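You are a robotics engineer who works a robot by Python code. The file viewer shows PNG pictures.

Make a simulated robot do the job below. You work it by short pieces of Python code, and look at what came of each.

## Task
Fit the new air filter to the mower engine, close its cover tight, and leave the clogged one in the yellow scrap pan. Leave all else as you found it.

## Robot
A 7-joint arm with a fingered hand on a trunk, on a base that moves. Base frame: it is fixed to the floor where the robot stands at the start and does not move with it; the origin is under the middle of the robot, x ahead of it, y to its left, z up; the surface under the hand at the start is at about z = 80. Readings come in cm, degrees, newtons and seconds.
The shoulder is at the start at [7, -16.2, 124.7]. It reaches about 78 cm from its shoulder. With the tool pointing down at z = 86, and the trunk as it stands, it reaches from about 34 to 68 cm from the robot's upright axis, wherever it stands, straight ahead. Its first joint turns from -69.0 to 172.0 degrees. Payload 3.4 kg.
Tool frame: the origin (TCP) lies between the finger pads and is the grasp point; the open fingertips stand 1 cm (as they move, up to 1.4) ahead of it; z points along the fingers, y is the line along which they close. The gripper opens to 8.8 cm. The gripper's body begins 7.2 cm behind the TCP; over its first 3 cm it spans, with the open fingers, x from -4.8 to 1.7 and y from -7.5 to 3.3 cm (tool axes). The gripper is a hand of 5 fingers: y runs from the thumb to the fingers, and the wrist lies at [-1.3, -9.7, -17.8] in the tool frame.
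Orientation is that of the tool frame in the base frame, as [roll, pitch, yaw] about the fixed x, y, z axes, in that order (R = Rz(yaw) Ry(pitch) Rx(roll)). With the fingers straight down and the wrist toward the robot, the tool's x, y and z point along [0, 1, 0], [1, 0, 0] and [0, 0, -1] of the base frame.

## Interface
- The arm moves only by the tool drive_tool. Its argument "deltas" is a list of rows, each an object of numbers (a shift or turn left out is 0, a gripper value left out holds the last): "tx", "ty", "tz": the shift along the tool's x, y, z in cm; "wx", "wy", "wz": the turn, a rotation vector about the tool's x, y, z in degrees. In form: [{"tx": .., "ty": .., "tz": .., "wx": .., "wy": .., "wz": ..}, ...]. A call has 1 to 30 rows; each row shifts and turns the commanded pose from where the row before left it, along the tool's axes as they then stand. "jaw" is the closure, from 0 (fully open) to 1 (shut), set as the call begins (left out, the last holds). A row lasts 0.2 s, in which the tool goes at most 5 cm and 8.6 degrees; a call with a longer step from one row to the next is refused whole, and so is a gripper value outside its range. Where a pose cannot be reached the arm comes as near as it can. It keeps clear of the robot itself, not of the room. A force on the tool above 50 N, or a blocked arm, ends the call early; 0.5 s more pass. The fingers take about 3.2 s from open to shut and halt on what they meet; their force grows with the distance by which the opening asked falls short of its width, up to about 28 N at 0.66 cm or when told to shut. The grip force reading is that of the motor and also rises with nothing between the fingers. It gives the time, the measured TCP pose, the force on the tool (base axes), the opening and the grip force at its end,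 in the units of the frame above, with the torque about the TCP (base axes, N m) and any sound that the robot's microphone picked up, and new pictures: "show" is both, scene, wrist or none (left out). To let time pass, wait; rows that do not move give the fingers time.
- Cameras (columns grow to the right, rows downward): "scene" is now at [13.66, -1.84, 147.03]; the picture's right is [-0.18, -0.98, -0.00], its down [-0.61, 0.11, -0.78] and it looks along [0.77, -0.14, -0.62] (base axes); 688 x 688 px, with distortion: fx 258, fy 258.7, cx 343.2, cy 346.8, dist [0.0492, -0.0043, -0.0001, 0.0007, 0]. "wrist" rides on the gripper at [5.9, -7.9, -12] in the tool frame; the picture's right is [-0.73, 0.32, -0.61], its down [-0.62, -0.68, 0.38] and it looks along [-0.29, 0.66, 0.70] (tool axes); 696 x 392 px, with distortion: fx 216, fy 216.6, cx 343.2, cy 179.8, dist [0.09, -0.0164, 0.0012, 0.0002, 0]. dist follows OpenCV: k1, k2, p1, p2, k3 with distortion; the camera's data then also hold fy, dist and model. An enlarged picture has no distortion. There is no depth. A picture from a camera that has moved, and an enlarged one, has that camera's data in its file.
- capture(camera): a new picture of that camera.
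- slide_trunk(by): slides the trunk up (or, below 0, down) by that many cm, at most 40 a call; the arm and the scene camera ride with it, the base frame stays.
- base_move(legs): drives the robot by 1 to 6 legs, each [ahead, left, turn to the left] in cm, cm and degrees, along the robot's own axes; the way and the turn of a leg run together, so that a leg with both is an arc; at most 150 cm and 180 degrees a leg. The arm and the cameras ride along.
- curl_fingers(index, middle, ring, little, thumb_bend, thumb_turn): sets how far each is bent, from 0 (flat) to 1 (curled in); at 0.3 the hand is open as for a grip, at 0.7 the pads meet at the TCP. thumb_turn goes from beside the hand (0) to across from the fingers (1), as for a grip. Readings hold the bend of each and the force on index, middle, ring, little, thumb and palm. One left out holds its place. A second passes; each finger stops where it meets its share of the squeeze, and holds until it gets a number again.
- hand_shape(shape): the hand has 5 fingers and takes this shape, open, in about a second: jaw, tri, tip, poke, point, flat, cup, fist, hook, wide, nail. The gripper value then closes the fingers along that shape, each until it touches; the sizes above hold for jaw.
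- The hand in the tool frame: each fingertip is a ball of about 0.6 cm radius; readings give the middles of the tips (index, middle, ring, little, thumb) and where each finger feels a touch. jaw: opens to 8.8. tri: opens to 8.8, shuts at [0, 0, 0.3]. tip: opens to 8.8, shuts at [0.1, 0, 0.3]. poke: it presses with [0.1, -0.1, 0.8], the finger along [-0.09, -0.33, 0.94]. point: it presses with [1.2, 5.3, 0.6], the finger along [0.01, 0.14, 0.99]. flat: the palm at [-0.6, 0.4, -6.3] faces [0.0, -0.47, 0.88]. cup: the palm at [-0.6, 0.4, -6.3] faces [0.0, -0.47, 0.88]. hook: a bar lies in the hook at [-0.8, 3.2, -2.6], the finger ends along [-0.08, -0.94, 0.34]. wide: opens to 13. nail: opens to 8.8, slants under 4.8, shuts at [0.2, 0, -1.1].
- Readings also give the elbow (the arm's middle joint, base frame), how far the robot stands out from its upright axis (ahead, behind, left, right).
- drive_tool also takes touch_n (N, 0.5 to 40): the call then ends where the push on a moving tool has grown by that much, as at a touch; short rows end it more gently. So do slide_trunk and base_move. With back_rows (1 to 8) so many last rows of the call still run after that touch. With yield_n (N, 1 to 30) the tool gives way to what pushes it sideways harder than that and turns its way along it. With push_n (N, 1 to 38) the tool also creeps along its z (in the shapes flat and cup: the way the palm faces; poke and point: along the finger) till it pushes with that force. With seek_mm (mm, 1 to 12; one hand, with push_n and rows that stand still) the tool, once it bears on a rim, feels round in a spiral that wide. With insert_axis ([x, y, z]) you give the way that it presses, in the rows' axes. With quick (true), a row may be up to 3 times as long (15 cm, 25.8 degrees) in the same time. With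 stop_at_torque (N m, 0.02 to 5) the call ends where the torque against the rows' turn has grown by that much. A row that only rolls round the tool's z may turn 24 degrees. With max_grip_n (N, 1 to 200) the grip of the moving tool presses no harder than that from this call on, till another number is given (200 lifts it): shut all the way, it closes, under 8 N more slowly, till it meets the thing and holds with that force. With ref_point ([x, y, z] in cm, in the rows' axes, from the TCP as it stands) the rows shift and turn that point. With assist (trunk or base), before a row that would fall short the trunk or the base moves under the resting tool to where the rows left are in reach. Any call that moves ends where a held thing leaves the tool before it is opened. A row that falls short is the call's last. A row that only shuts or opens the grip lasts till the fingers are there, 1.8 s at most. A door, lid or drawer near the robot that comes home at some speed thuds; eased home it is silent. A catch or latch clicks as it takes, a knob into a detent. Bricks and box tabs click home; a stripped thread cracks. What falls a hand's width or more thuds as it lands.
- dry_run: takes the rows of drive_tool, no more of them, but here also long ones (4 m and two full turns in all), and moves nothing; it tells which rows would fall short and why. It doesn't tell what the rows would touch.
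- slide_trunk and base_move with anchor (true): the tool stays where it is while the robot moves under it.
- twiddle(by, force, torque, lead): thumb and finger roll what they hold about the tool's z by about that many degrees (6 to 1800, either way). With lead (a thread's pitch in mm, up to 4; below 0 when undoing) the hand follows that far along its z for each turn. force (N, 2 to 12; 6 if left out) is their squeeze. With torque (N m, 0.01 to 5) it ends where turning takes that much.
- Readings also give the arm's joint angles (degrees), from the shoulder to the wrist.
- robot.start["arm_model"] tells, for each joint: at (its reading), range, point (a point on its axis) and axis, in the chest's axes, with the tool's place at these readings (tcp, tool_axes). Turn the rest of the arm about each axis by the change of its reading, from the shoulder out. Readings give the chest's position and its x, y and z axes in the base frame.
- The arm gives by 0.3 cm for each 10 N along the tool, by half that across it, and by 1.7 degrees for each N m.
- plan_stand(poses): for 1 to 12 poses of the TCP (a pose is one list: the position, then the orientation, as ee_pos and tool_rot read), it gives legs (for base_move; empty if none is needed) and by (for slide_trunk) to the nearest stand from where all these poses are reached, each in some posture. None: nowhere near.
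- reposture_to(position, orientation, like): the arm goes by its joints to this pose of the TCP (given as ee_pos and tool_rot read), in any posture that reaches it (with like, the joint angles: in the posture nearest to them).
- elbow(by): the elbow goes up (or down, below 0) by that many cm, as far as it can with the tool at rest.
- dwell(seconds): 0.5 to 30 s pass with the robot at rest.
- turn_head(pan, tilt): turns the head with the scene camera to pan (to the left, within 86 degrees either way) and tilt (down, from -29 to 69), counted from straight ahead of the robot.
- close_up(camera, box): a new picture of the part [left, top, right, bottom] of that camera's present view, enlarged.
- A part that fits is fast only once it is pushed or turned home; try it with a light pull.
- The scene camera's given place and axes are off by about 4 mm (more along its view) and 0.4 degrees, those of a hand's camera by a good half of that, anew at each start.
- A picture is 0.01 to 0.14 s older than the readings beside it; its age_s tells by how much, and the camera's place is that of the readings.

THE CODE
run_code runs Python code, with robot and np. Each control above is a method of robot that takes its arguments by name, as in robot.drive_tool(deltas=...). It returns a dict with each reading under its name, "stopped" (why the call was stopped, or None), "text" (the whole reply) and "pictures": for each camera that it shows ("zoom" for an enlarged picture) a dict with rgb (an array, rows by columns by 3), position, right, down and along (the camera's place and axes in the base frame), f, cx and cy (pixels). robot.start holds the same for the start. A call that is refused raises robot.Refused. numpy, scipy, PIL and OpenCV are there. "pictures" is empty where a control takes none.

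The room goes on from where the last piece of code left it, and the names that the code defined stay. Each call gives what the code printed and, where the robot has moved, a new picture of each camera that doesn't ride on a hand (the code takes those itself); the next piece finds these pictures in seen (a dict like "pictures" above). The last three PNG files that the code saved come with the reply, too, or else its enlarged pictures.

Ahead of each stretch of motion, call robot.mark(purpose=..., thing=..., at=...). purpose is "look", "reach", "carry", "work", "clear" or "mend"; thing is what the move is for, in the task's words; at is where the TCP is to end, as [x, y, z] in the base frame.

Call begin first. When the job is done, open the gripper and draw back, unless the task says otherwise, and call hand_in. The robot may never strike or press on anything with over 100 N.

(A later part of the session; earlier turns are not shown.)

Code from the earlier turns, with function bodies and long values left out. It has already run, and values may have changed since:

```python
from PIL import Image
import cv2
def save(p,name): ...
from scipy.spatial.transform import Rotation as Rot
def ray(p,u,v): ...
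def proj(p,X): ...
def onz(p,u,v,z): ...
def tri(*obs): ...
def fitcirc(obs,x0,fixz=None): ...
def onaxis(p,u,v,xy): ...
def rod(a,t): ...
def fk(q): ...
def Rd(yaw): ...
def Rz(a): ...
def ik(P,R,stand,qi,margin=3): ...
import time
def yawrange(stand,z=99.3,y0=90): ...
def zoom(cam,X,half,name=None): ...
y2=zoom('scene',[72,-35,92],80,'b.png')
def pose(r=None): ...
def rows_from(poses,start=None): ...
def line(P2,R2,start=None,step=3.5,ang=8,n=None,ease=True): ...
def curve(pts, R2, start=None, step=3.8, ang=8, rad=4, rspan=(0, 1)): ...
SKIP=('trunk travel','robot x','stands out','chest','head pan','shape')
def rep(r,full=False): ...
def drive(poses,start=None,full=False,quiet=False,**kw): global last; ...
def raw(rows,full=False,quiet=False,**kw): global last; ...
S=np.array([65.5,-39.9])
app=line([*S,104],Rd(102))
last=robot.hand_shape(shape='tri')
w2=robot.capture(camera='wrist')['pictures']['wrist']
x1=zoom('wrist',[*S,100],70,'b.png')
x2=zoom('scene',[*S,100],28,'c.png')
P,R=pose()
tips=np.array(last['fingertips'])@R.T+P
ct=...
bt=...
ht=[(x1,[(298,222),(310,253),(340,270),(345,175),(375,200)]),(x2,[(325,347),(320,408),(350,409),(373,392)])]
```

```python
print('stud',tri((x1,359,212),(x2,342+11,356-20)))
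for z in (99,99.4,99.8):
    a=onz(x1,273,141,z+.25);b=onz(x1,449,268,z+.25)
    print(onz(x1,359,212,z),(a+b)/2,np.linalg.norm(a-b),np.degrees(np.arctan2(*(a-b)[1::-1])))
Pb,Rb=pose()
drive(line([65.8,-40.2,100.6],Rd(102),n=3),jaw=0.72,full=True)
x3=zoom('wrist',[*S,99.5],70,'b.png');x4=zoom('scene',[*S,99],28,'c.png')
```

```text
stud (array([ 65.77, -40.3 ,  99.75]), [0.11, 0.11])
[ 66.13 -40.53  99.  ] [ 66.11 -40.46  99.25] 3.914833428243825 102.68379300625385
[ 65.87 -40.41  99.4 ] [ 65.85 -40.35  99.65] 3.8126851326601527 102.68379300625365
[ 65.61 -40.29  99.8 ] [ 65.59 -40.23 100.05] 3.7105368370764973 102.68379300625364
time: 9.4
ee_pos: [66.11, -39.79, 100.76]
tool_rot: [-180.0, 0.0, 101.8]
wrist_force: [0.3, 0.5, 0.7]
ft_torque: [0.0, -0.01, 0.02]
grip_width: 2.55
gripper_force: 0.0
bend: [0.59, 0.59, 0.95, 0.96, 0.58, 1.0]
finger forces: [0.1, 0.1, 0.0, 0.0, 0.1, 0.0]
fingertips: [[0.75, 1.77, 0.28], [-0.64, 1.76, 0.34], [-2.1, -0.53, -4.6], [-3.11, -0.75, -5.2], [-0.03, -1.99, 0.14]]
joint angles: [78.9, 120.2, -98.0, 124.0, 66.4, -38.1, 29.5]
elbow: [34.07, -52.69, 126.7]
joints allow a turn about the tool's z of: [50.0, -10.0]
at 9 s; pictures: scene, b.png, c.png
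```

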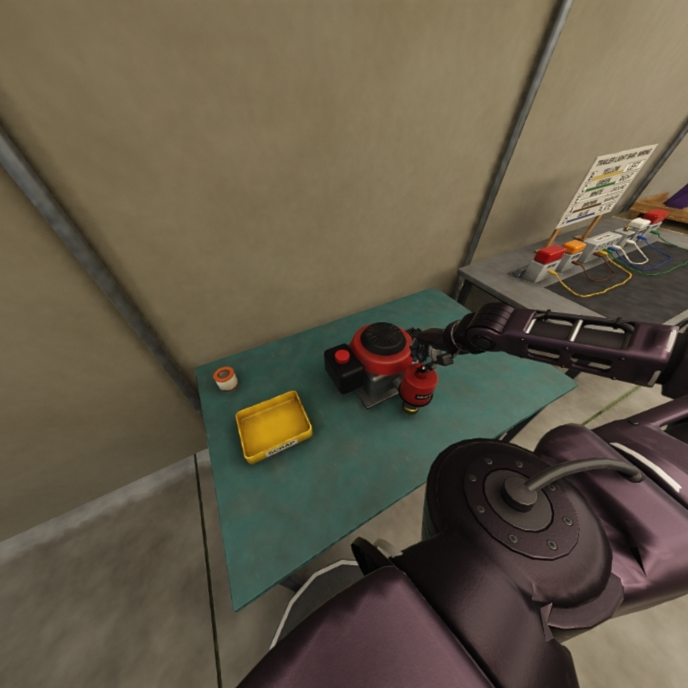

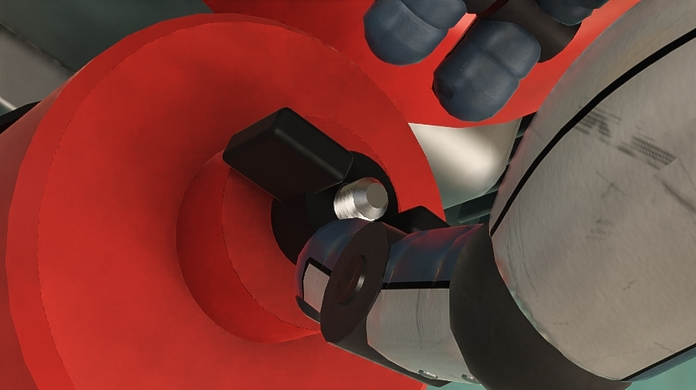

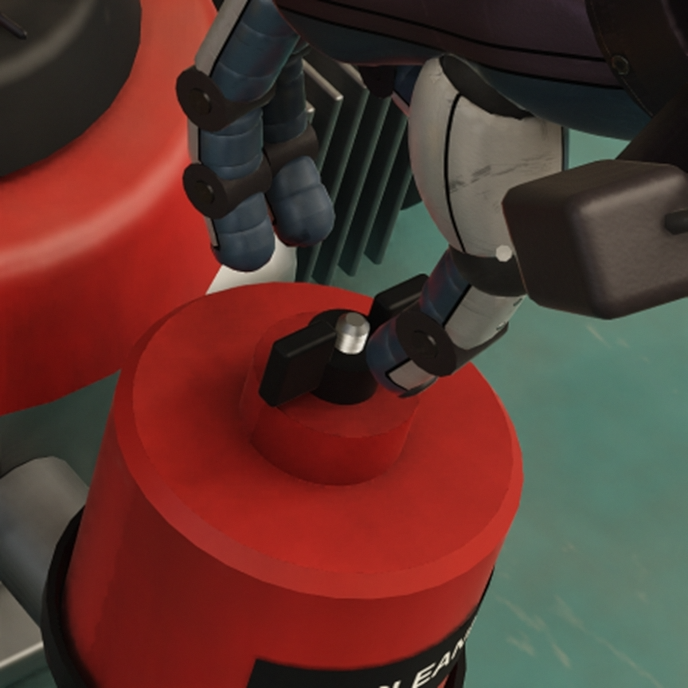

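```python
r=robot.capture(camera='wrist');print(r.keys(),r['text'])
print(x1['position'],x3['position'],x1['age_s'],x3['age_s'])
print('stud',tri((x1,359,212),(x3,376,194)))
print('stud',tri((x4,353+11,320-20),(x3,376,194)))
for z in (99,99.4,99.8): print(onz(x3,376,194,z))
P,R=pose()
tips=np.array(last['fingertips'])@R.T+P
print(proj(x3,tips[[0,1,4]]));print(proj(x4,tips[[0,1,4]]))
print(robot.dry_run(deltas=[{'tz':0}]))
print(tips)
```

```text
dict_keys(['stopped', 'text', 'taken', 'pictures']) taken
[ 56.15 -35.92 114.58] [ 57.12 -35.68 112.81] 0.041 0.033
stud (array([ 67.62, -41.16,  96.79]), [0.07, 0.07])
stud (array([ 65.51, -39.99, 100.19]), [0.05, 0.05])
[ 66.24 -40.4   99.  ]
[ 65.98 -40.26  99.4 ]
[ 65.71 -40.12  99.8 ]
[[406.43  25.23]
 [469.68  80.73]
 [355.82 269.38]]
[[253.48 224.08]
 [309.94 202.02]
 [416.74 336.5 ]]
{'stopped': None, 'text': 'every row is in reach\nfingertips at the last pose, as now bent (base frame): [[67.7, -38.8, 100.4], [68.0, -40.2, 100.5], [65.9, -42.1, 105.4], [66.0, -43.1, 106.0], [64.2, -40.3, 100.6]]', 'every row is in reach': '', 'fingertips at the last pose, as now bent (base frame)': [[67.7, -38.8, 100.4], [68.0, -40.2, 100.5], [65.9, -42.1, 105.4], [66.0, -43.1, 106.0], [64.2, -40.3, 100.6]], 'pictures': {}}
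[[ 67.69 -38.69 100.48]
 [ 67.96 -40.06 100.42]
 [ 66.02 -41.95 105.36]
 [ 66.01 -42.99 105.96]
 [ 64.17 -40.23 100.62]]
at 9 s; pictures: scene
```

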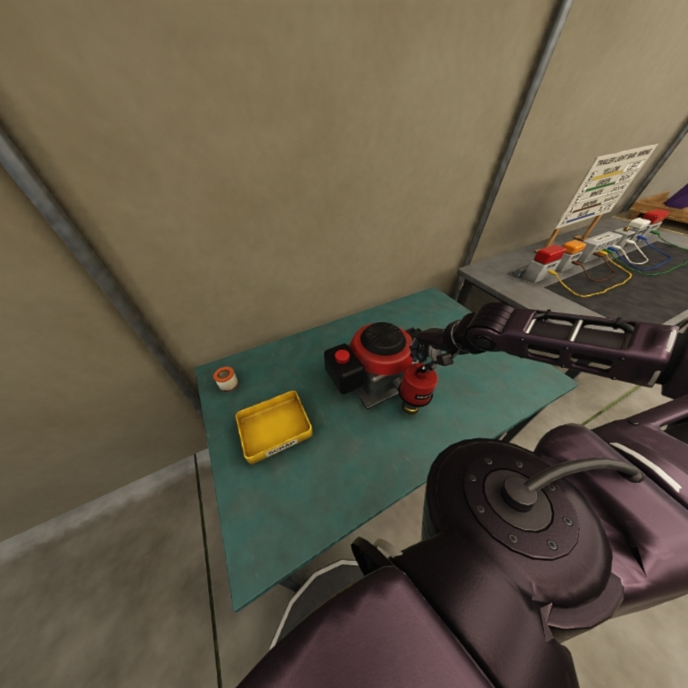

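```python
KEY='fingertips at the last pose, as now bent (base frame)'
def cmdpose():
    T=np.array(last['fingertips'])
    g=lambda **k: np.array(robot.dry_run(deltas=[k])[KEY]).mean(0)
    a=g(tz=0);x=(g(tx=60)-a)/60;y=(g(ty=60)-a)/60
    U,_,Vt=np.linalg.svd(np.stack([x,y,np.cross(x,y)],1));R=U@Vt
    return a-R@T.mean(0),R,np.linalg.norm(x),np.linalg.norm(y)
t0=time.time();Pc,Rc,nx,ny=cmdpose();print(Pc,Rot.from_matrix(Rc).as_euler('xyz',degrees=True),nx,ny,time.time()-t0)
st=(Pc,Rc) if abs(nx-1)<.01 and abs(ny-1)<.01 else (np.array([66.12,-39.9,100.75]),pose()[1])
ps=line([65.75,-40.22,100.0],Rd(102.5),start=st,n=2);ps+=line([65.75,-40.22,98.6],Rd(102.5),start=ps[-1],n=9,ease=False)
drive(ps,start=st,jaw=0.77,touch_n=2,full=True)
x5=zoom('wrist',[*S,99.5],70,'b.png');x6=zoom('scene',[*S,99],28,'c.png')
```

```text
[ 66.09 -39.91 100.77] [-179.92    0.17  102.16] 0.9997849213150242 1.000107160924935 0.5202131271362305
time: 10.8
ee_pos: [65.63, -40.19, 99.99]
tool_rot: [179.9, -0.1, 102.4]
wrist_force: [1.5, 0.7, 0.4]
ft_torque: [0.0, -0.02, -0.01]
grip_width: 2.22
gripper_force: 0.1
bend: [0.61, 0.61, 0.95, 0.96, 0.59, 1.0]
finger forces: [0.0, 0.0, 0.0, 0.1, 0.1, 0.0]
fingertips: [[0.75, 1.6, 0.31], [-0.72, 1.52, 0.34], [-2.1, -0.53, -4.6], [-3.05, -0.69, -5.2], [0.06, -1.84, 0.2]]
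joint angles: [78.4, 120.6, -99.7, 123.6, 66.0, -36.0, 28.6]
elbow: [33.67, -53.01, 126.88]
joints allow a turn about the tool's z of: [50.0, -10.0]
stopped in row 4: the force on the tool changed by as much as was asked; the commanded pose now lies on the row's line, as far along as the tool got
at 11 s; pictures: scene, b.png, c.png
```

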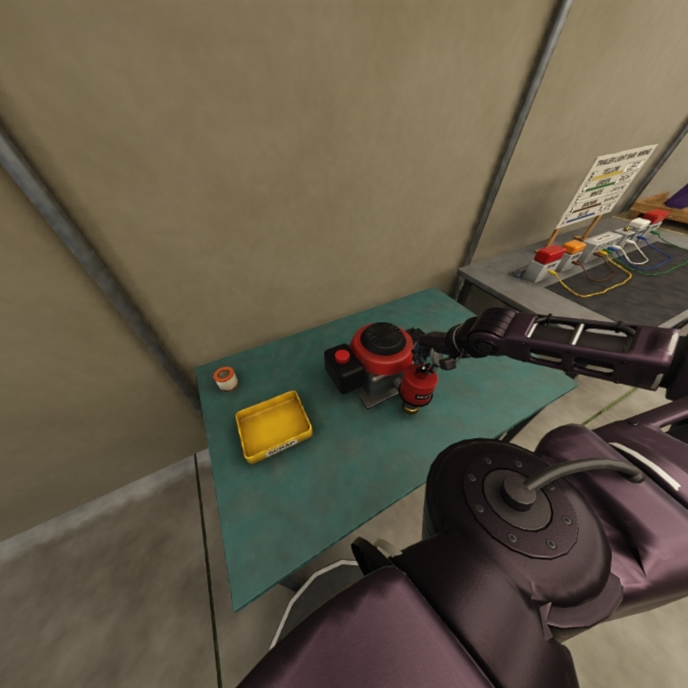

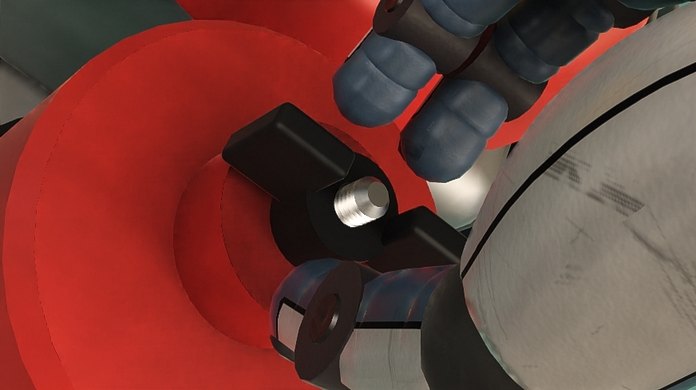

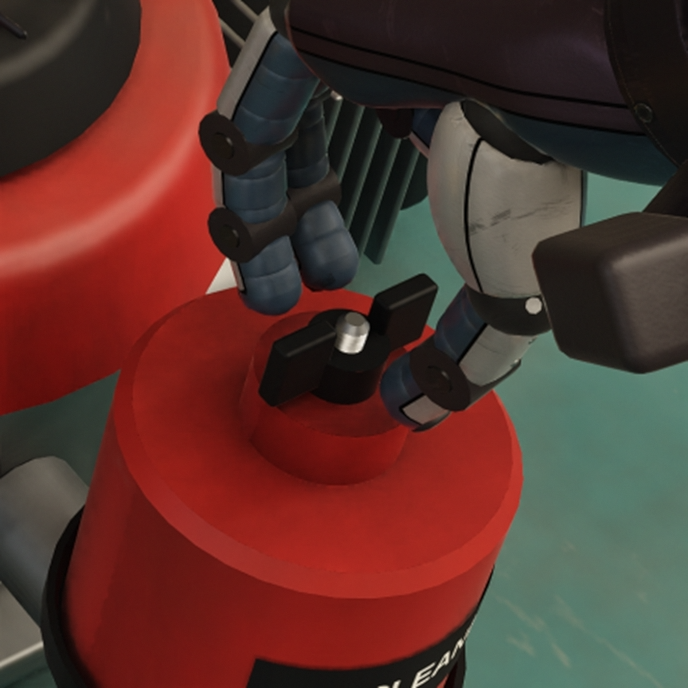

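```python
def cp():
    P,R,nx,ny=cmdpose();Pm,Rm=pose()
    if abs(nx-1)>.01 or abs(ny-1)>.01 or np.linalg.norm(P-Pm)>2.5: print('cmd pose?',P,nx,ny);return Pm,Rm
    return P,R
print(onz(x5,378,193,99.7))
st=cp();print(st[0])
drive(line([65.75,-40.22,98.5],Rd(102.5),start=st,n=8,ease=False),start=st,touch_n=3.5,full=True)
x5=zoom('wrist',[*S,99.5],70,'b.png');x6=zoom('scene',[*S,99],28,'c.png')
```

```text
[ 65.81 -40.17  99.7 ]
[ 65.73 -40.21 100.01]
time: 12.6
ee_pos: [65.68, -40.16, 99.25]
tool_rot: [179.8, -0.1, 102.4]
wrist_force: [1.1, 0.6, 2.1]
ft_torque: [-0.03, -0.03, 0.02]
grip_width: 2.15
gripper_force: 0.2
bend: [0.61, 0.62, 0.95, 0.96, 0.6, 1.0]
finger forces: [0.1, 2.0, 0.0, 0.0, 0.0, 0.0]
fingertips: [[0.75, 1.6, 0.31], [-0.72, 1.52, 0.34], [-2.1, -0.53, -4.6], [-3.05, -0.69, -5.2], [0.0, -1.73, 0.28]]
touch: [-, [-0.56, 1.38, 0.91], -, -, -]
joint angles: [78.4, 120.2, -101.1, 123.2, 64.5, -34.8, 29.5]
elbow: [33.71, -52.85, 126.79]
joints allow a turn about the tool's z of: [60.0, -10.0]
stopped in row 6: the force on the tool changed by as much as was asked; the commanded pose now lies on the row's line, as far along as the tool got
at 13 s; pictures: scene, b.png, c.png
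```

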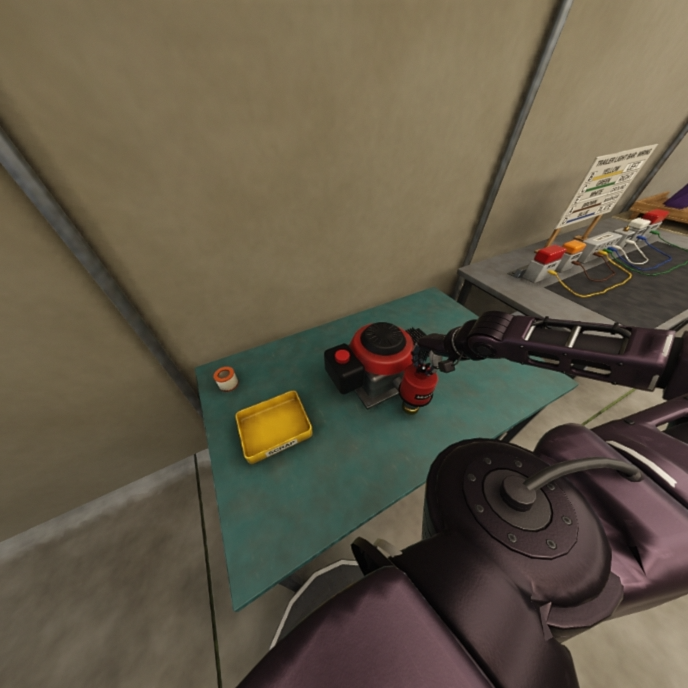

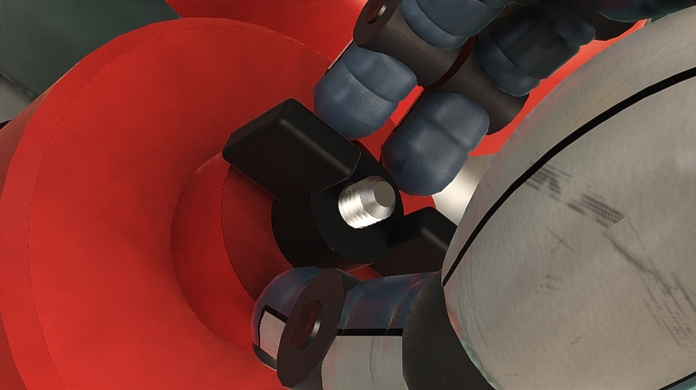

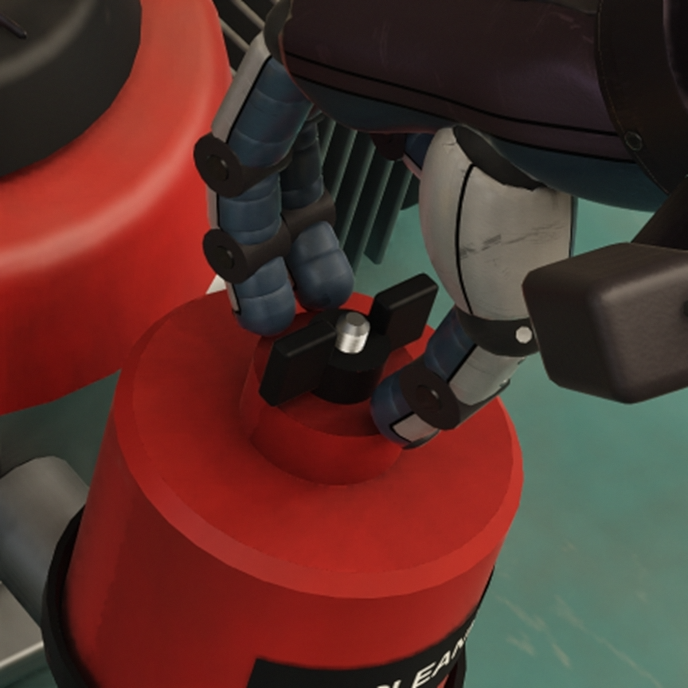

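```python
def circ_z(p,pts,z):
    X=np.array([onz(p,u,v,z)[:2] for u,v in pts]);A=np.c_[2*X,np.ones(len(X))]
    s=np.linalg.lstsq(A,(X**2).sum(1),rcond=None)[0];r=np.sqrt(s[2]+s[:2]@s[:2])
    return np.r_[s[:2],r,np.abs(np.linalg.norm(X-s[:2],axis=1)-r).max()]
def bright(p,name,g=0.5,k=1):
    im=(255*(p['rgb']/255.)**g).astype(np.uint8)
    if k!=1: im=cv2.resize(im,None,fx=k,fy=k,interpolation=cv2.INTER_CUBIC)
    Image.fromarray(im).save(name)
b=circ_z(x1,bt[0][1],98.35);print(b)
b3=circ_z(x3,[(221,190),(228,255),(255,302),(300,326),(318,115),(365,135)],98.35);print(b3)
print(onaxis(x1,359,212,b[:2]),onaxis(x3,376,194,b3[:2]),onaxis(x5,385,194,b3[:2]))
bright(x1,'a.png',.5,2);bright(x5,'b.png',.5,2)
```

```text
[ 65.48 -40.25   1.6    0.02]
[ 65.62 -40.07   1.65   0.03]
[ 65.48 -40.23 100.  ] [ 65.62 -40.07  99.94] [ 65.59 -40.14 100.09]
at 13 s; pictures: a.png, b.png
```

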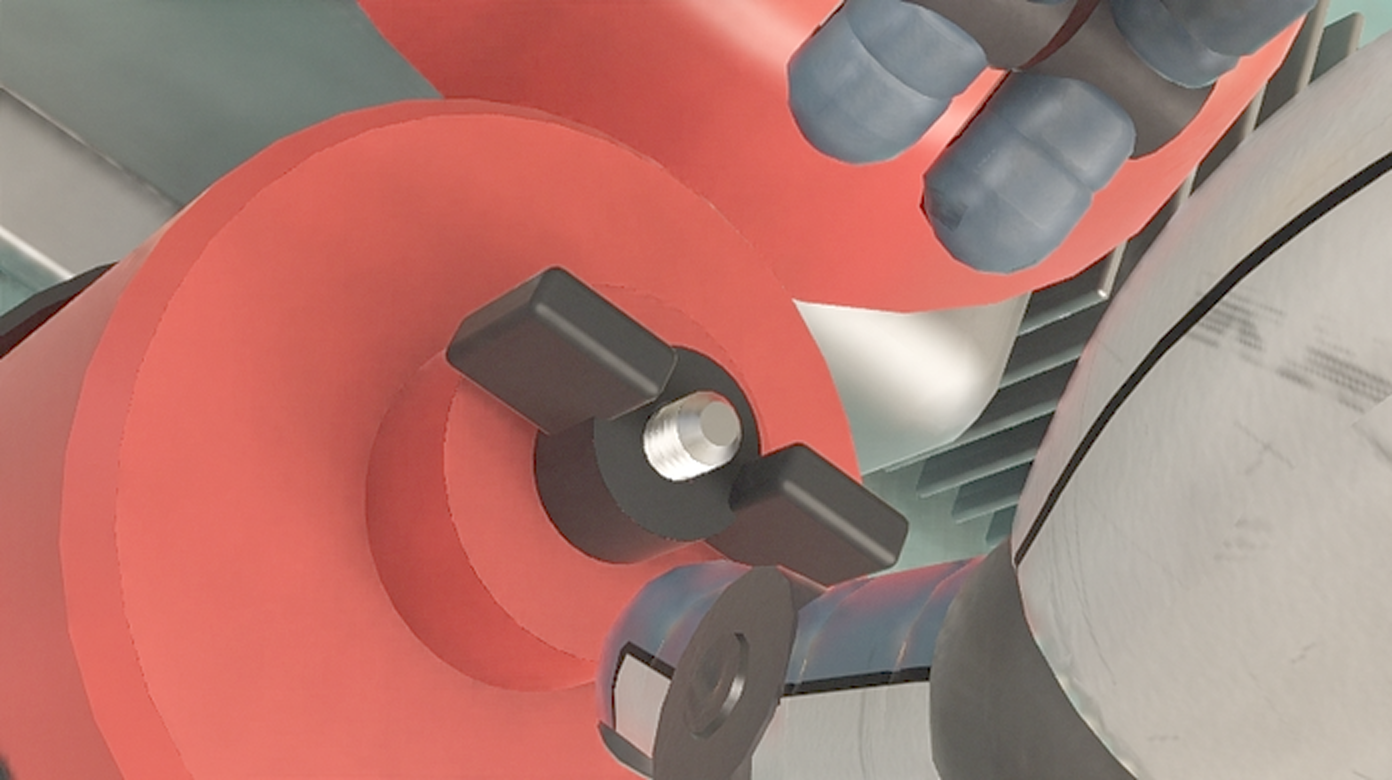

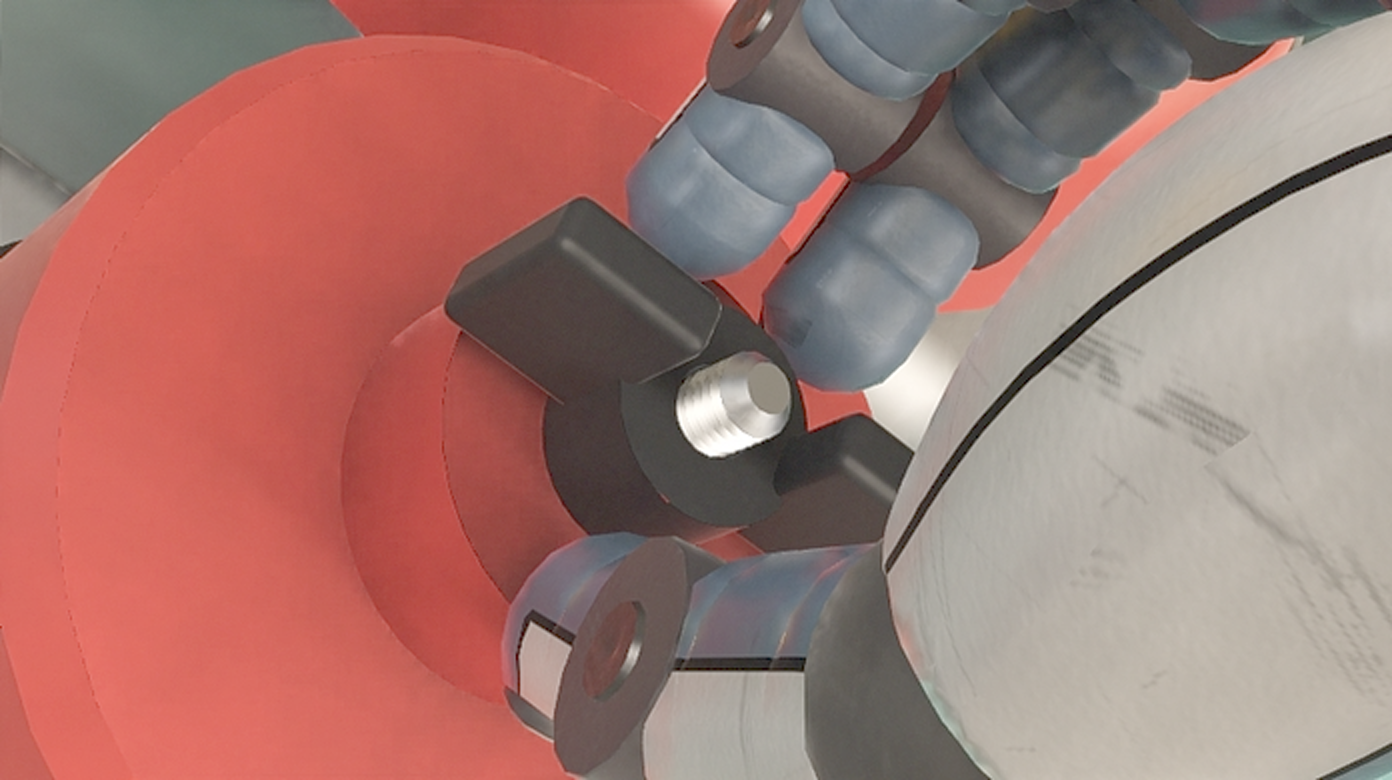

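```python
S=np.array([65.62,-40.12]);ZB=98.35
print('hub',circ_z(x1,[(269,217),(268,240),(280,268),(305,281)],ZB), onaxis(x1,338,222,b[:2]))
print(robot.dry_run(deltas=[{'wz':-8}]*13)['text'].split('\n')[0])
print(robot.dry_run(deltas=[{'wz':-15}]*6+[{'wz':15}]*12+[{'wz':-15}]*12)['text'].split('\n')[0])
st=cp()
ps=[(np.array([*S,99.38]),Rd(102.5))]*5
drive(ps,start=st,jaw=1,max_grip_n=16,full=True)
x5=zoom('wrist',[*S,99.5],70);bright(x5,'b.png',.6);x6=zoom('scene',[*S,99],28,'c.png')
```

```text
hub [ 65.47 -40.25   0.77   0.01] [ 65.48 -40.25  99.35]
every row is in reach
every row is in reach
time: 14.2
ee_pos: [65.6, -40.03, 99.42]
tool_rot: [179.9, -0.1, 102.4]
wrist_force: [-2.7, 1.6, -0.1]
mean force: [-0.39, 0.27, 0.57]
ft_torque: [-0.04, 0.03, -0.02]
grip_width: 0.94
gripper_force: 16.4
bend: [0.68, 0.68, 0.99, 1.0, 0.65, 1.0]
finger forces: [4.6, 4.5, 0.0, 0.0, 10.1, 0.0]
fingertips: [[0.64, 0.84, 0.31], [-0.84, 1.04, 0.21], [-2.1, -0.6, -5.08], [-3.04, -0.68, -5.66], [0.07, -1.04, 0.21]]
touch: [[0.49, 0.54, 0.31], [-0.52, 0.61, 0.19], -, -, [-0.2, -0.82, 0.2]]
joint angles: [78.4, 120.2, -101.0, 123.6, 64.4, -35.1, 29.9]
elbow: [33.71, -52.85, 126.79]
joints allow a turn about the tool's z of: [60.0, -10.0]
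at 14 s; pictures: scene, b.png, c.png
```

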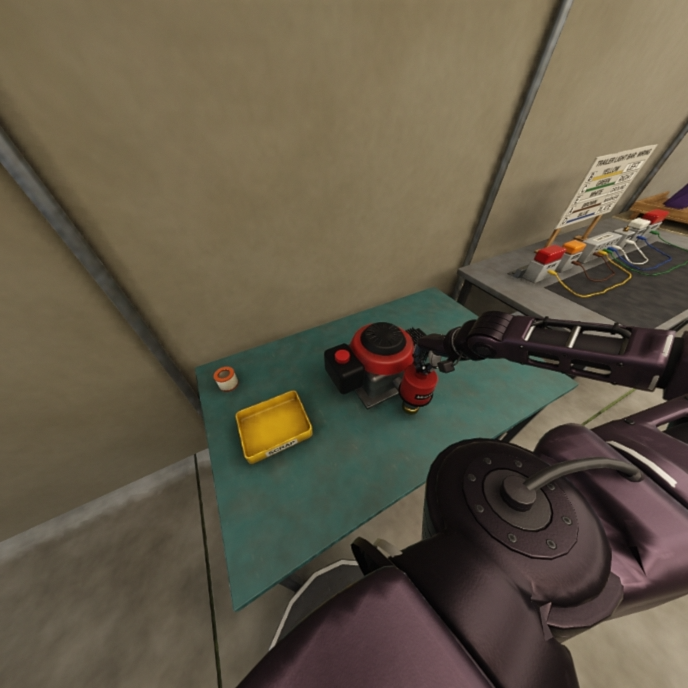

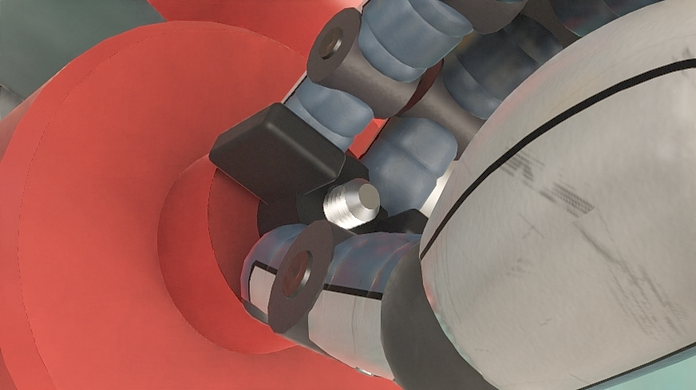

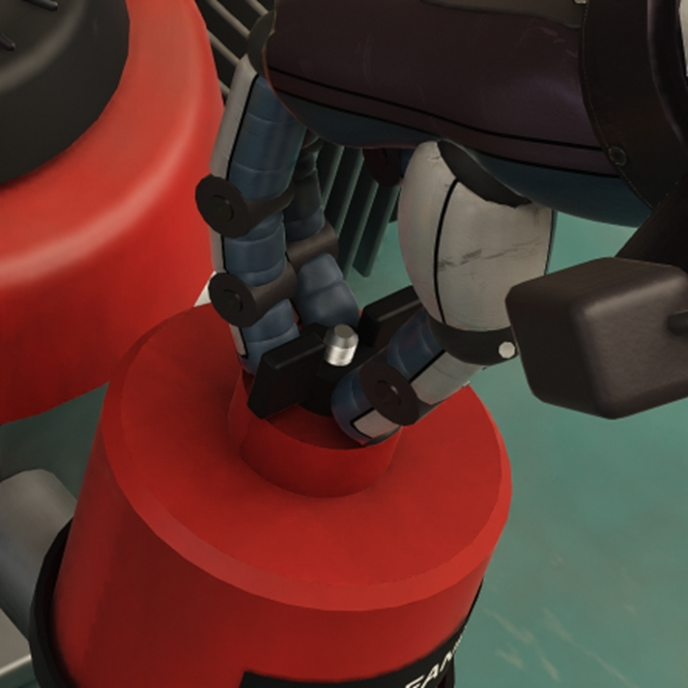

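```python
robot.mark(purpose='work',thing='wing nut: unscrew it',at=[65.6,-40.1,99.4])
raw([{'wz':-w,'tz':-0.15*w/360} for w in [3,5,7,9,11,12,12,12,12,7]],full=True)
x7=zoom('wrist',[*S,99.5],70);bright(x7,'b.png',.6);x8=zoom('scene',[*S,99],28,'c.png')
```

```text
time: 16.7
ee_pos: [65.67, -40.15, 99.5]
tool_rot: [179.8, -0.1, -167.6]
wrist_force: [0.2, -3.3, 0.8]
ft_torque: [0.06, 0.01, -0.01]
grip_width: 0.95
gripper_force: 15.7
bend: [0.68, 0.69, 1.0, 1.0, 0.65, 1.0]
finger forces: [7.0, 6.4, 0.0, 0.0, 14.1, 0.0]
fingertips: [[0.64, 0.84, 0.31], [-0.7, 0.82, 0.17], [-2.16, -0.31, -5.5], [-3.09, -0.52, -5.91], [-0.13, -1.08, 0.2]]
touch: [[0.45, 0.57, 0.25], [-0.46, 0.69, 0.5], -, -, [0.04, -0.78, 0.19]]
joint angles: [87.9, 101.6, -103.4, 87.1, 129.1, -78.5, -100.1]
elbow: [43.41, -51.55, 124.0]
joints allow a turn about the tool's z of: [70.0, 0.0]
at 17 s; pictures: scene, b.png, c.png
```

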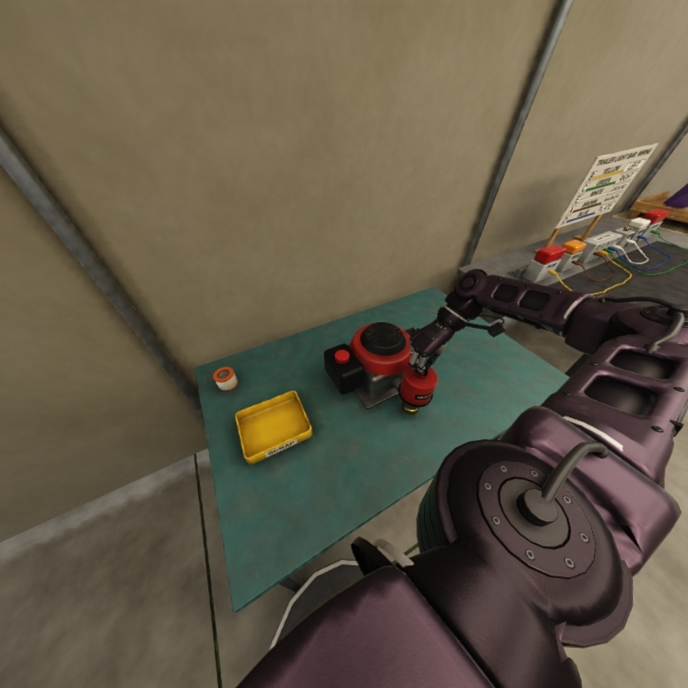

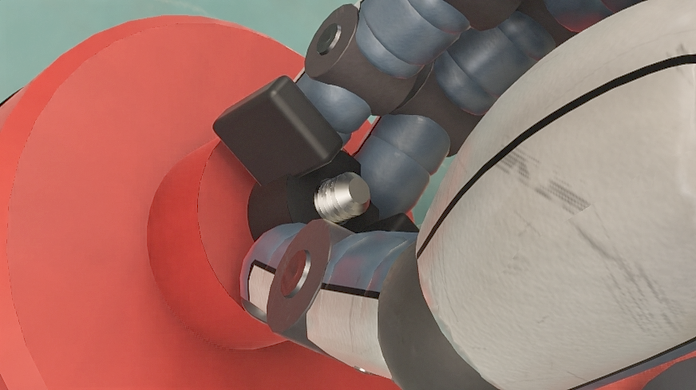

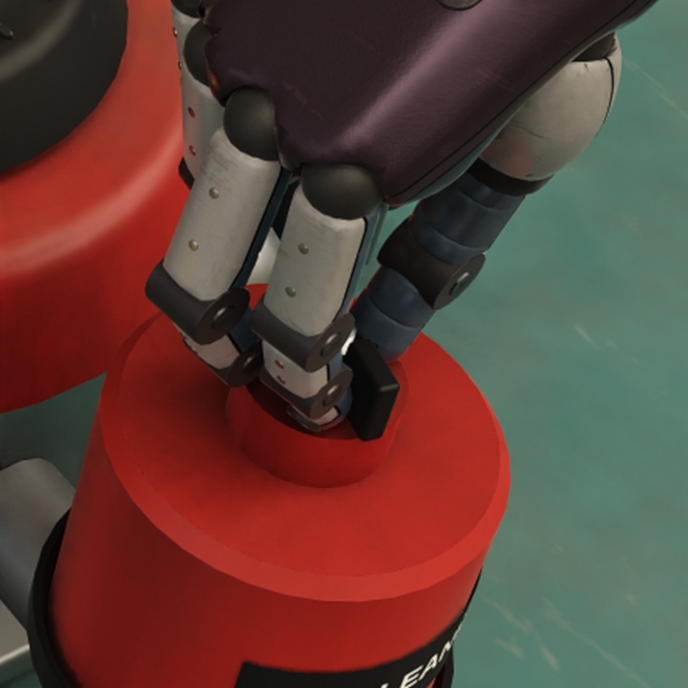

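```python
sc=onz(x7,359,190,100.0);wa=onz(x7,281,82,100.3);print(sc,wa,np.linalg.norm((wa-sc)[:2]),np.degrees(np.arctan2(*(wa-sc)[1::-1])))
print(tri((x7,359,190),(x3,376,194),(x5,369,196)))
for y in (5,-5,-20):
    n=int(np.ceil((192.4-y)/20));d=(192.4-y)/n
    print(y,robot.dry_run(deltas=[{'tz':-2.2}]+[{'wz':d}]*n+[{'tz':2.2}]+[{'wz':-15}]*12)['text'].split('\n')[0])
stand=(19.99,-10.72,26.17,124.65)
q=np.array(last['joint angles'])
for y in range(190,-40,-15):
    q,e=ik([*S,99.5],Rd(y),stand,q,margin=1);print(y,q.round(),round(e,2))
```

```text
[ 65.53 -40.25 100.  ] [ 63.66 -40.27 100.3 ] 1.8699505320980607 -179.41310065938768
(array([ 65.59, -40.15,  99.9 ]), [0.02, 0.09, 0.07])
5 every row is in reach
-5 every row is in reach
-20 every row is in reach
190 [  88.  102. -104.   87.  129.  -77.  -99.] 0.0
175 [  87.  107. -103.   92.  129.  -68.  -87.] 0.0
160 [  86.  111. -102.   98.  126.  -57.  -73.] 0.0
145 [  82.  115. -101.  105.  121.  -46.  -57.] 0.0
130 [ 75. 118. -99. 112. 110. -34. -35.] 0.0
115 [ 75. 120. -99. 118.  86. -30.  -0.] 0.0
100 [  84.  121. -104.  124.   63.  -39.   31.] 0.0
85 [  91.  120. -108.  129.   49.  -51.   54.] 0.0
70 [  94.  118. -110.  132.   41.  -64.   74.] 0.0
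55 [  93.  113. -110.  133.   39.  -76.   92.] 0.0
40 [ 58. 106. -83. 132.  44. -80. 116.] 0.0
25 [ 12. 107. -43. 129.  54. -80. 136.] 0.0
10 [-10. 111. -25. 125.  65. -80. 149.] 0.0
-5 [-21. 115. -15. 120.  77. -80. 159.] 0.0
-20 [-28. 117. -10. 113.  89. -80. 165.] 0.0
-35 [-33. 119.  -8. 107. 100. -80. 171.] 0.0
at 17 s; pictures: scene
```

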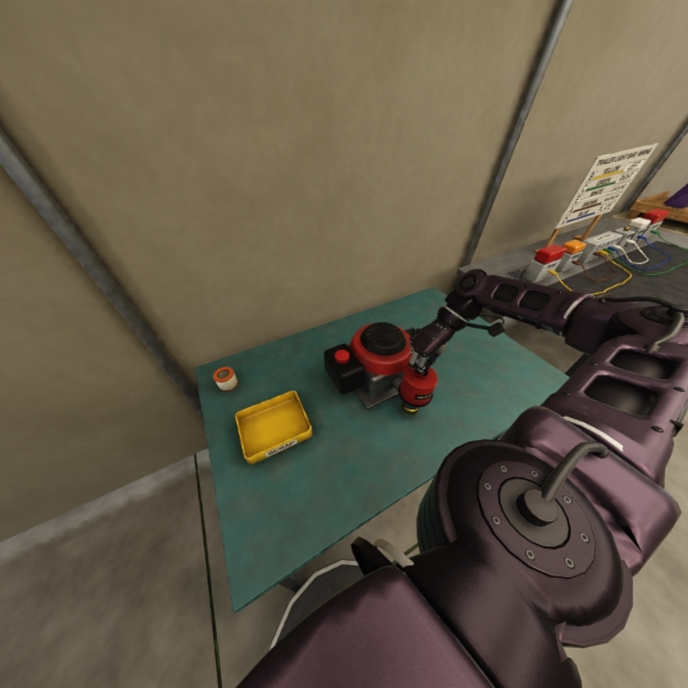

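```python
S=np.array([65.6,-40.14])
def thumb_pose(phi,z,yaw,rad=1.4):
    R=Rd(yaw);X=np.array([*(S+rad*np.array([np.cos(np.radians(phi)),np.sin(np.radians(phi))])),z])
    return X-R@TH,R
TH=np.array([0,-2.6,0.2])
st=cp()
ps=[st]*2+line(*thumb_pose(295,99.85,192.4,1.5),start=st,n=4,ease=False)
drive(ps,start=st,jaw=0.55);print(last['fingertips'])
st=ps[-1];TH=np.array(last['fingertips'][4])
phis=np.linspace(295,259+360,17)[1:];yaws=np.linspace(192.4,115,17)[1:]
ps=[thumb_pose(p,99.85,y) for p,y in zip(phis,yaws)]
drive(ps,start=st,full=True);CMD=ps[-1]
x9=zoom('wrist',[*S,99.5],60);bright(x9,'b.png',.6);x10=zoom('scene',[*S,99],28,'c.png')
```

```text
t 19.1 [65.58, -38.83, 100.3] [179.8, -0.2, -167.6] F [-0.2, -0.4, -0.1] T [-0.01, 0.01, 0.02] w 4.04 ff [0.1, 0.0, 0.0, 0.1, 0.0, 0.1] stop None {"joints allow a turn about the tool's z of": [70.0, 0.0]}
[[0.67, 2.59, 0.38], [-0.81, 2.66, 0.3], [-2.03, -0.58, -4.72], [-3.0, -0.8, -5.19], [-0.08, -2.68, 0.21]]
time: 22.7
ee_pos: [67.57, -40.15, 99.97]
tool_rot: [-179.8, 0.0, 114.7]
wrist_force: [-3.3, 2.0, -0.2]
ft_torque: [-0.01, 0.0, -0.06]
grip_width: 4.41
gripper_force: 0.0
bend: [0.52, 0.52, 0.95, 0.96, 0.49, 1.0]
finger forces: [0.0, 0.0, 0.1, 0.0, 2.3, 0.1]
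fingertips: [[0.67, 2.59, 0.38], [-0.81, 2.66, 0.3], [-2.03, -0.58, -4.72], [-3.0, -0.8, -5.19], [-0.16, -3.1, 0.21]]
touch: [-, -, -, -, [-0.34, -2.72, 0.22]]
joint angles: [73.7, 116.3, -95.8, 114.8, 88.1, -31.5, -0.2]
elbow: [36.35, -52.62, 127.66]
joints allow a turn about the tool's z of: [0.0, -80.0]
at 23 s; pictures: scene, b.png, c.png
```

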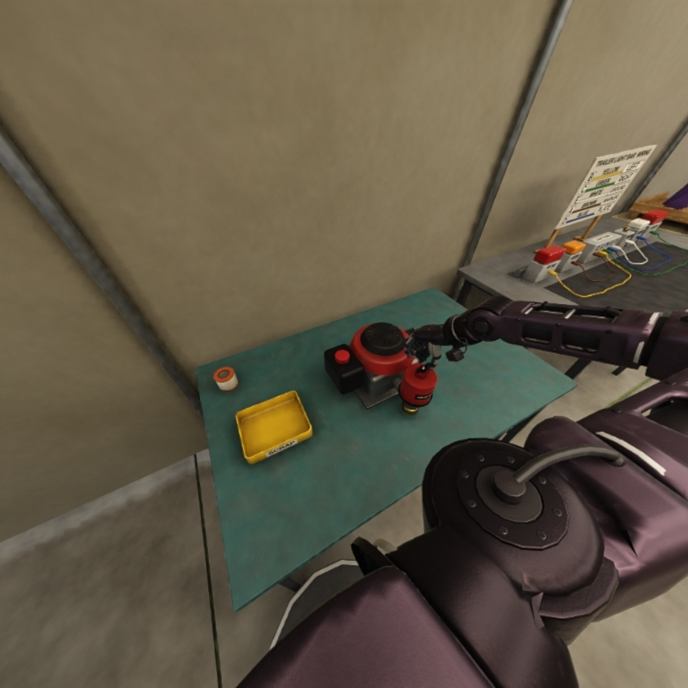

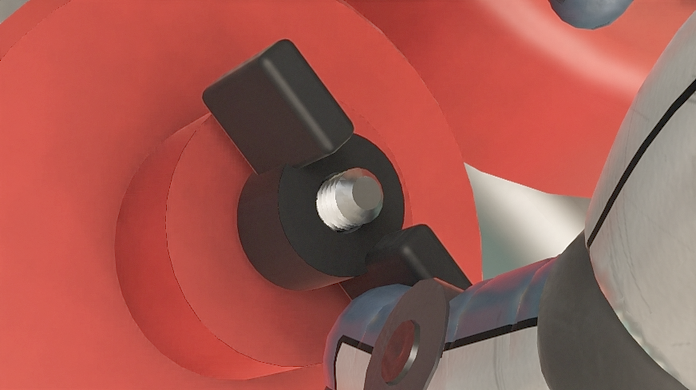

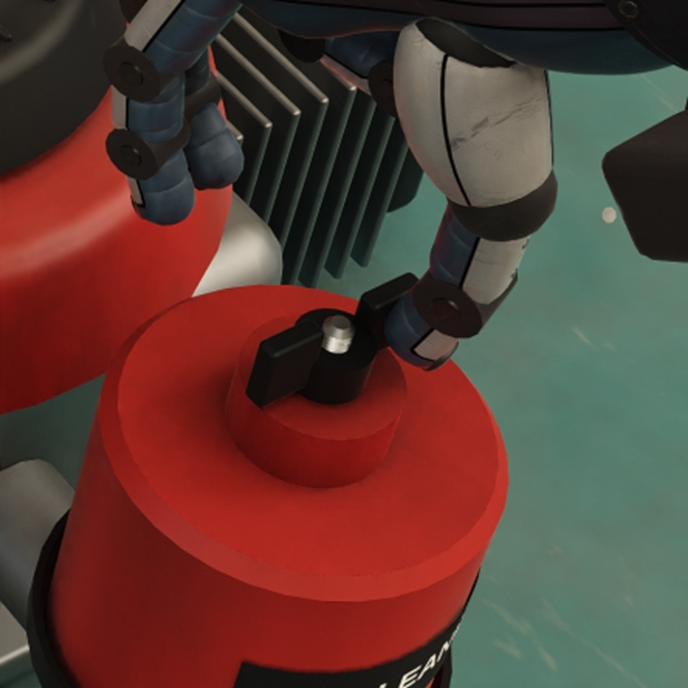

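```python
def hubz(p,stud,pts):
    c=onz(p,*stud,100.0)
    zs=np.arange(99,101.6,.01);e=[np.linalg.norm(circ_z(p,pts,z)[:2]-c[:2]) for z in zs];z=zs[np.argmin(e)]
    return c,round(z,2),circ_z(p,pts,z)
print(hubz(x1,(359,212),[(297,212),(300,235),(315,258),(345,271),(345,174),(367,190),(380,222)]))
print(hubz(x9,(366,193),[(280,168),(279,205),(293,245),(325,272),(350,277),(358,134),(390,160),(404,205)]))
sc=onz(x9,366,193,100);wa=onz(x9,280,46,100.45);print(np.linalg.norm((wa-sc)[:2]),np.degrees(np.arctan2(*(wa-sc)[1::-1])))
xx=zoom('wrist',[*S,99.6],25);bright(xx,'b.png',.6,2)
```

```text
(array([ 65.48, -40.23, 100.  ]), np.float64(99.41), array([ 65.48, -40.24,   0.8 ,   0.01]))
(array([ 65.55, -40.18, 100.  ]), np.float64(99.5), array([ 65.55, -40.17,   0.8 ,   0.03]))
1.8633665887429562 97.27904488602492
at 24 s; pictures: b.png
```

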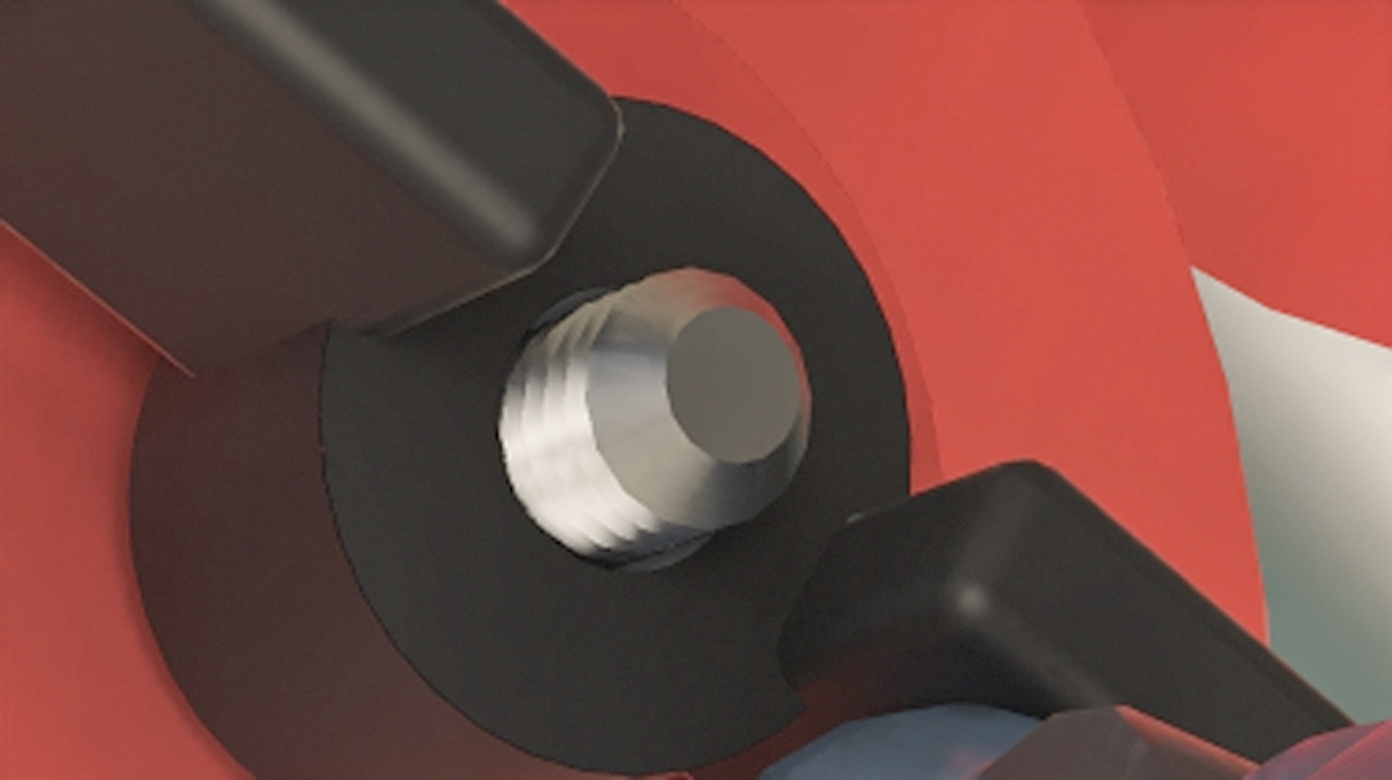

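```python
PHI=259+360;ZT=99.85;YW=115
def spin(deg,dz,rad=1.35,per=22.5,**kw):
    global PHI,ZT,CMD
    n=int(np.ceil(abs(deg)/per))
    ps=[thumb_pose(PHI+deg*k,ZT+dz*k,YW,rad) for k in np.linspace(0,1,n+1)[1:]]
    drive(ps,start=CMD,**kw);CMD=ps[-1];PHI+=deg;ZT+=dz
    print(last['fingertips'][4],last.get('touch'))
spin(360,0.1)
x11=zoom('wrist',[*S,99.5],60);bright(x11,'b.png',.6);x12=zoom('scene',[*S,99],22,'c.png')
```

```text
t 27.4 [67.47, -40.28, 100.16] [-179.7, -0.2, 114.9] F [-1.6, 1.1, 0.6] T [-0.01, 0.0, -0.1] w 4.31 ff [0.1, 0.1, 0.0, 0.0, 2.1, 0.0] stop None {'touch': [None, None, None, None, [-0.25, -2.6, 0.3]], "joints allow a turn about the tool's z of": [0.0, -80.0]}
[-0.06, -2.99, 0.31] [None, None, None, None, [-0.25, -2.6, 0.3]]
at 28 s; pictures: scene, b.png, c.png
```

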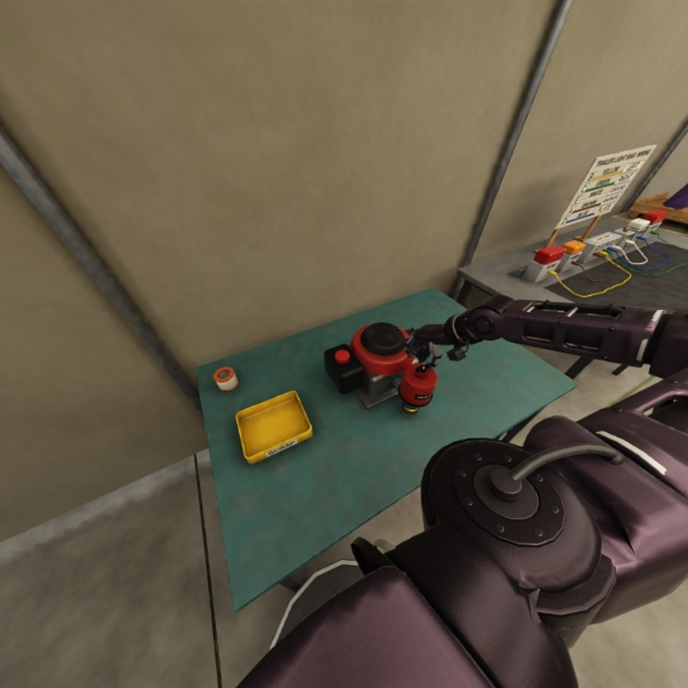

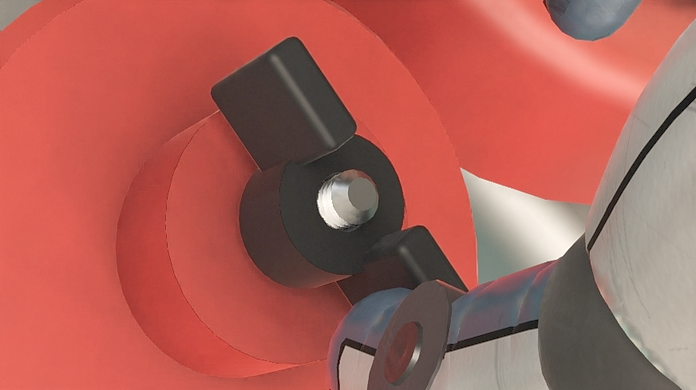

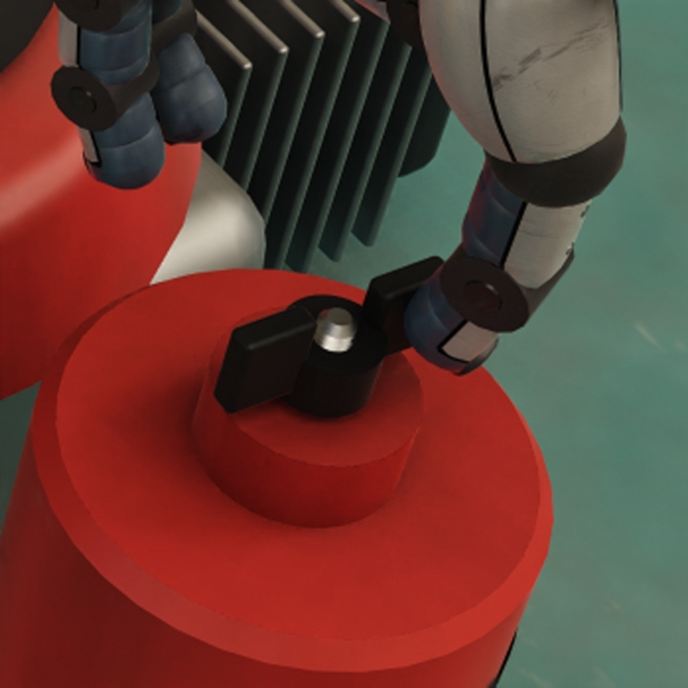

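```python
print(hubz(x11,(361,191),[(286,165),(279,200),(293,243),(325,271),(350,275),(358,134),(390,160),(404,205)]))
spin(360,0.1)
x11=zoom('wrist',[*S,99.5],60);bright(x11,'b.png',.6);x12=zoom('scene',[*S,99],22,'c.png')
```

```text
(array([ 65.52, -40.14, 100.  ]), np.float64(99.59), array([ 65.51, -40.17,   0.81,   0.01]))
t 31.6 [67.61, -40.3, 100.49] [-179.7, -0.2, 114.9] F [-2.1, 1.8, -0.6] T [0.0, 0.01, -0.1] w 4.29 ff [0.1, 0.1, 0.1, 0.1, 2.2, 0.0] stop None {'touch': [None, None, None, None, [-0.28, -2.6, 0.25]], "joints allow a turn about the tool's z of": [0.0, -80.0]}
[-0.1, -3.09, 0.2] [None, None, None, None, [-0.28, -2.6, 0.25]]
at 32 s; pictures: scene, b.png, c.png
```

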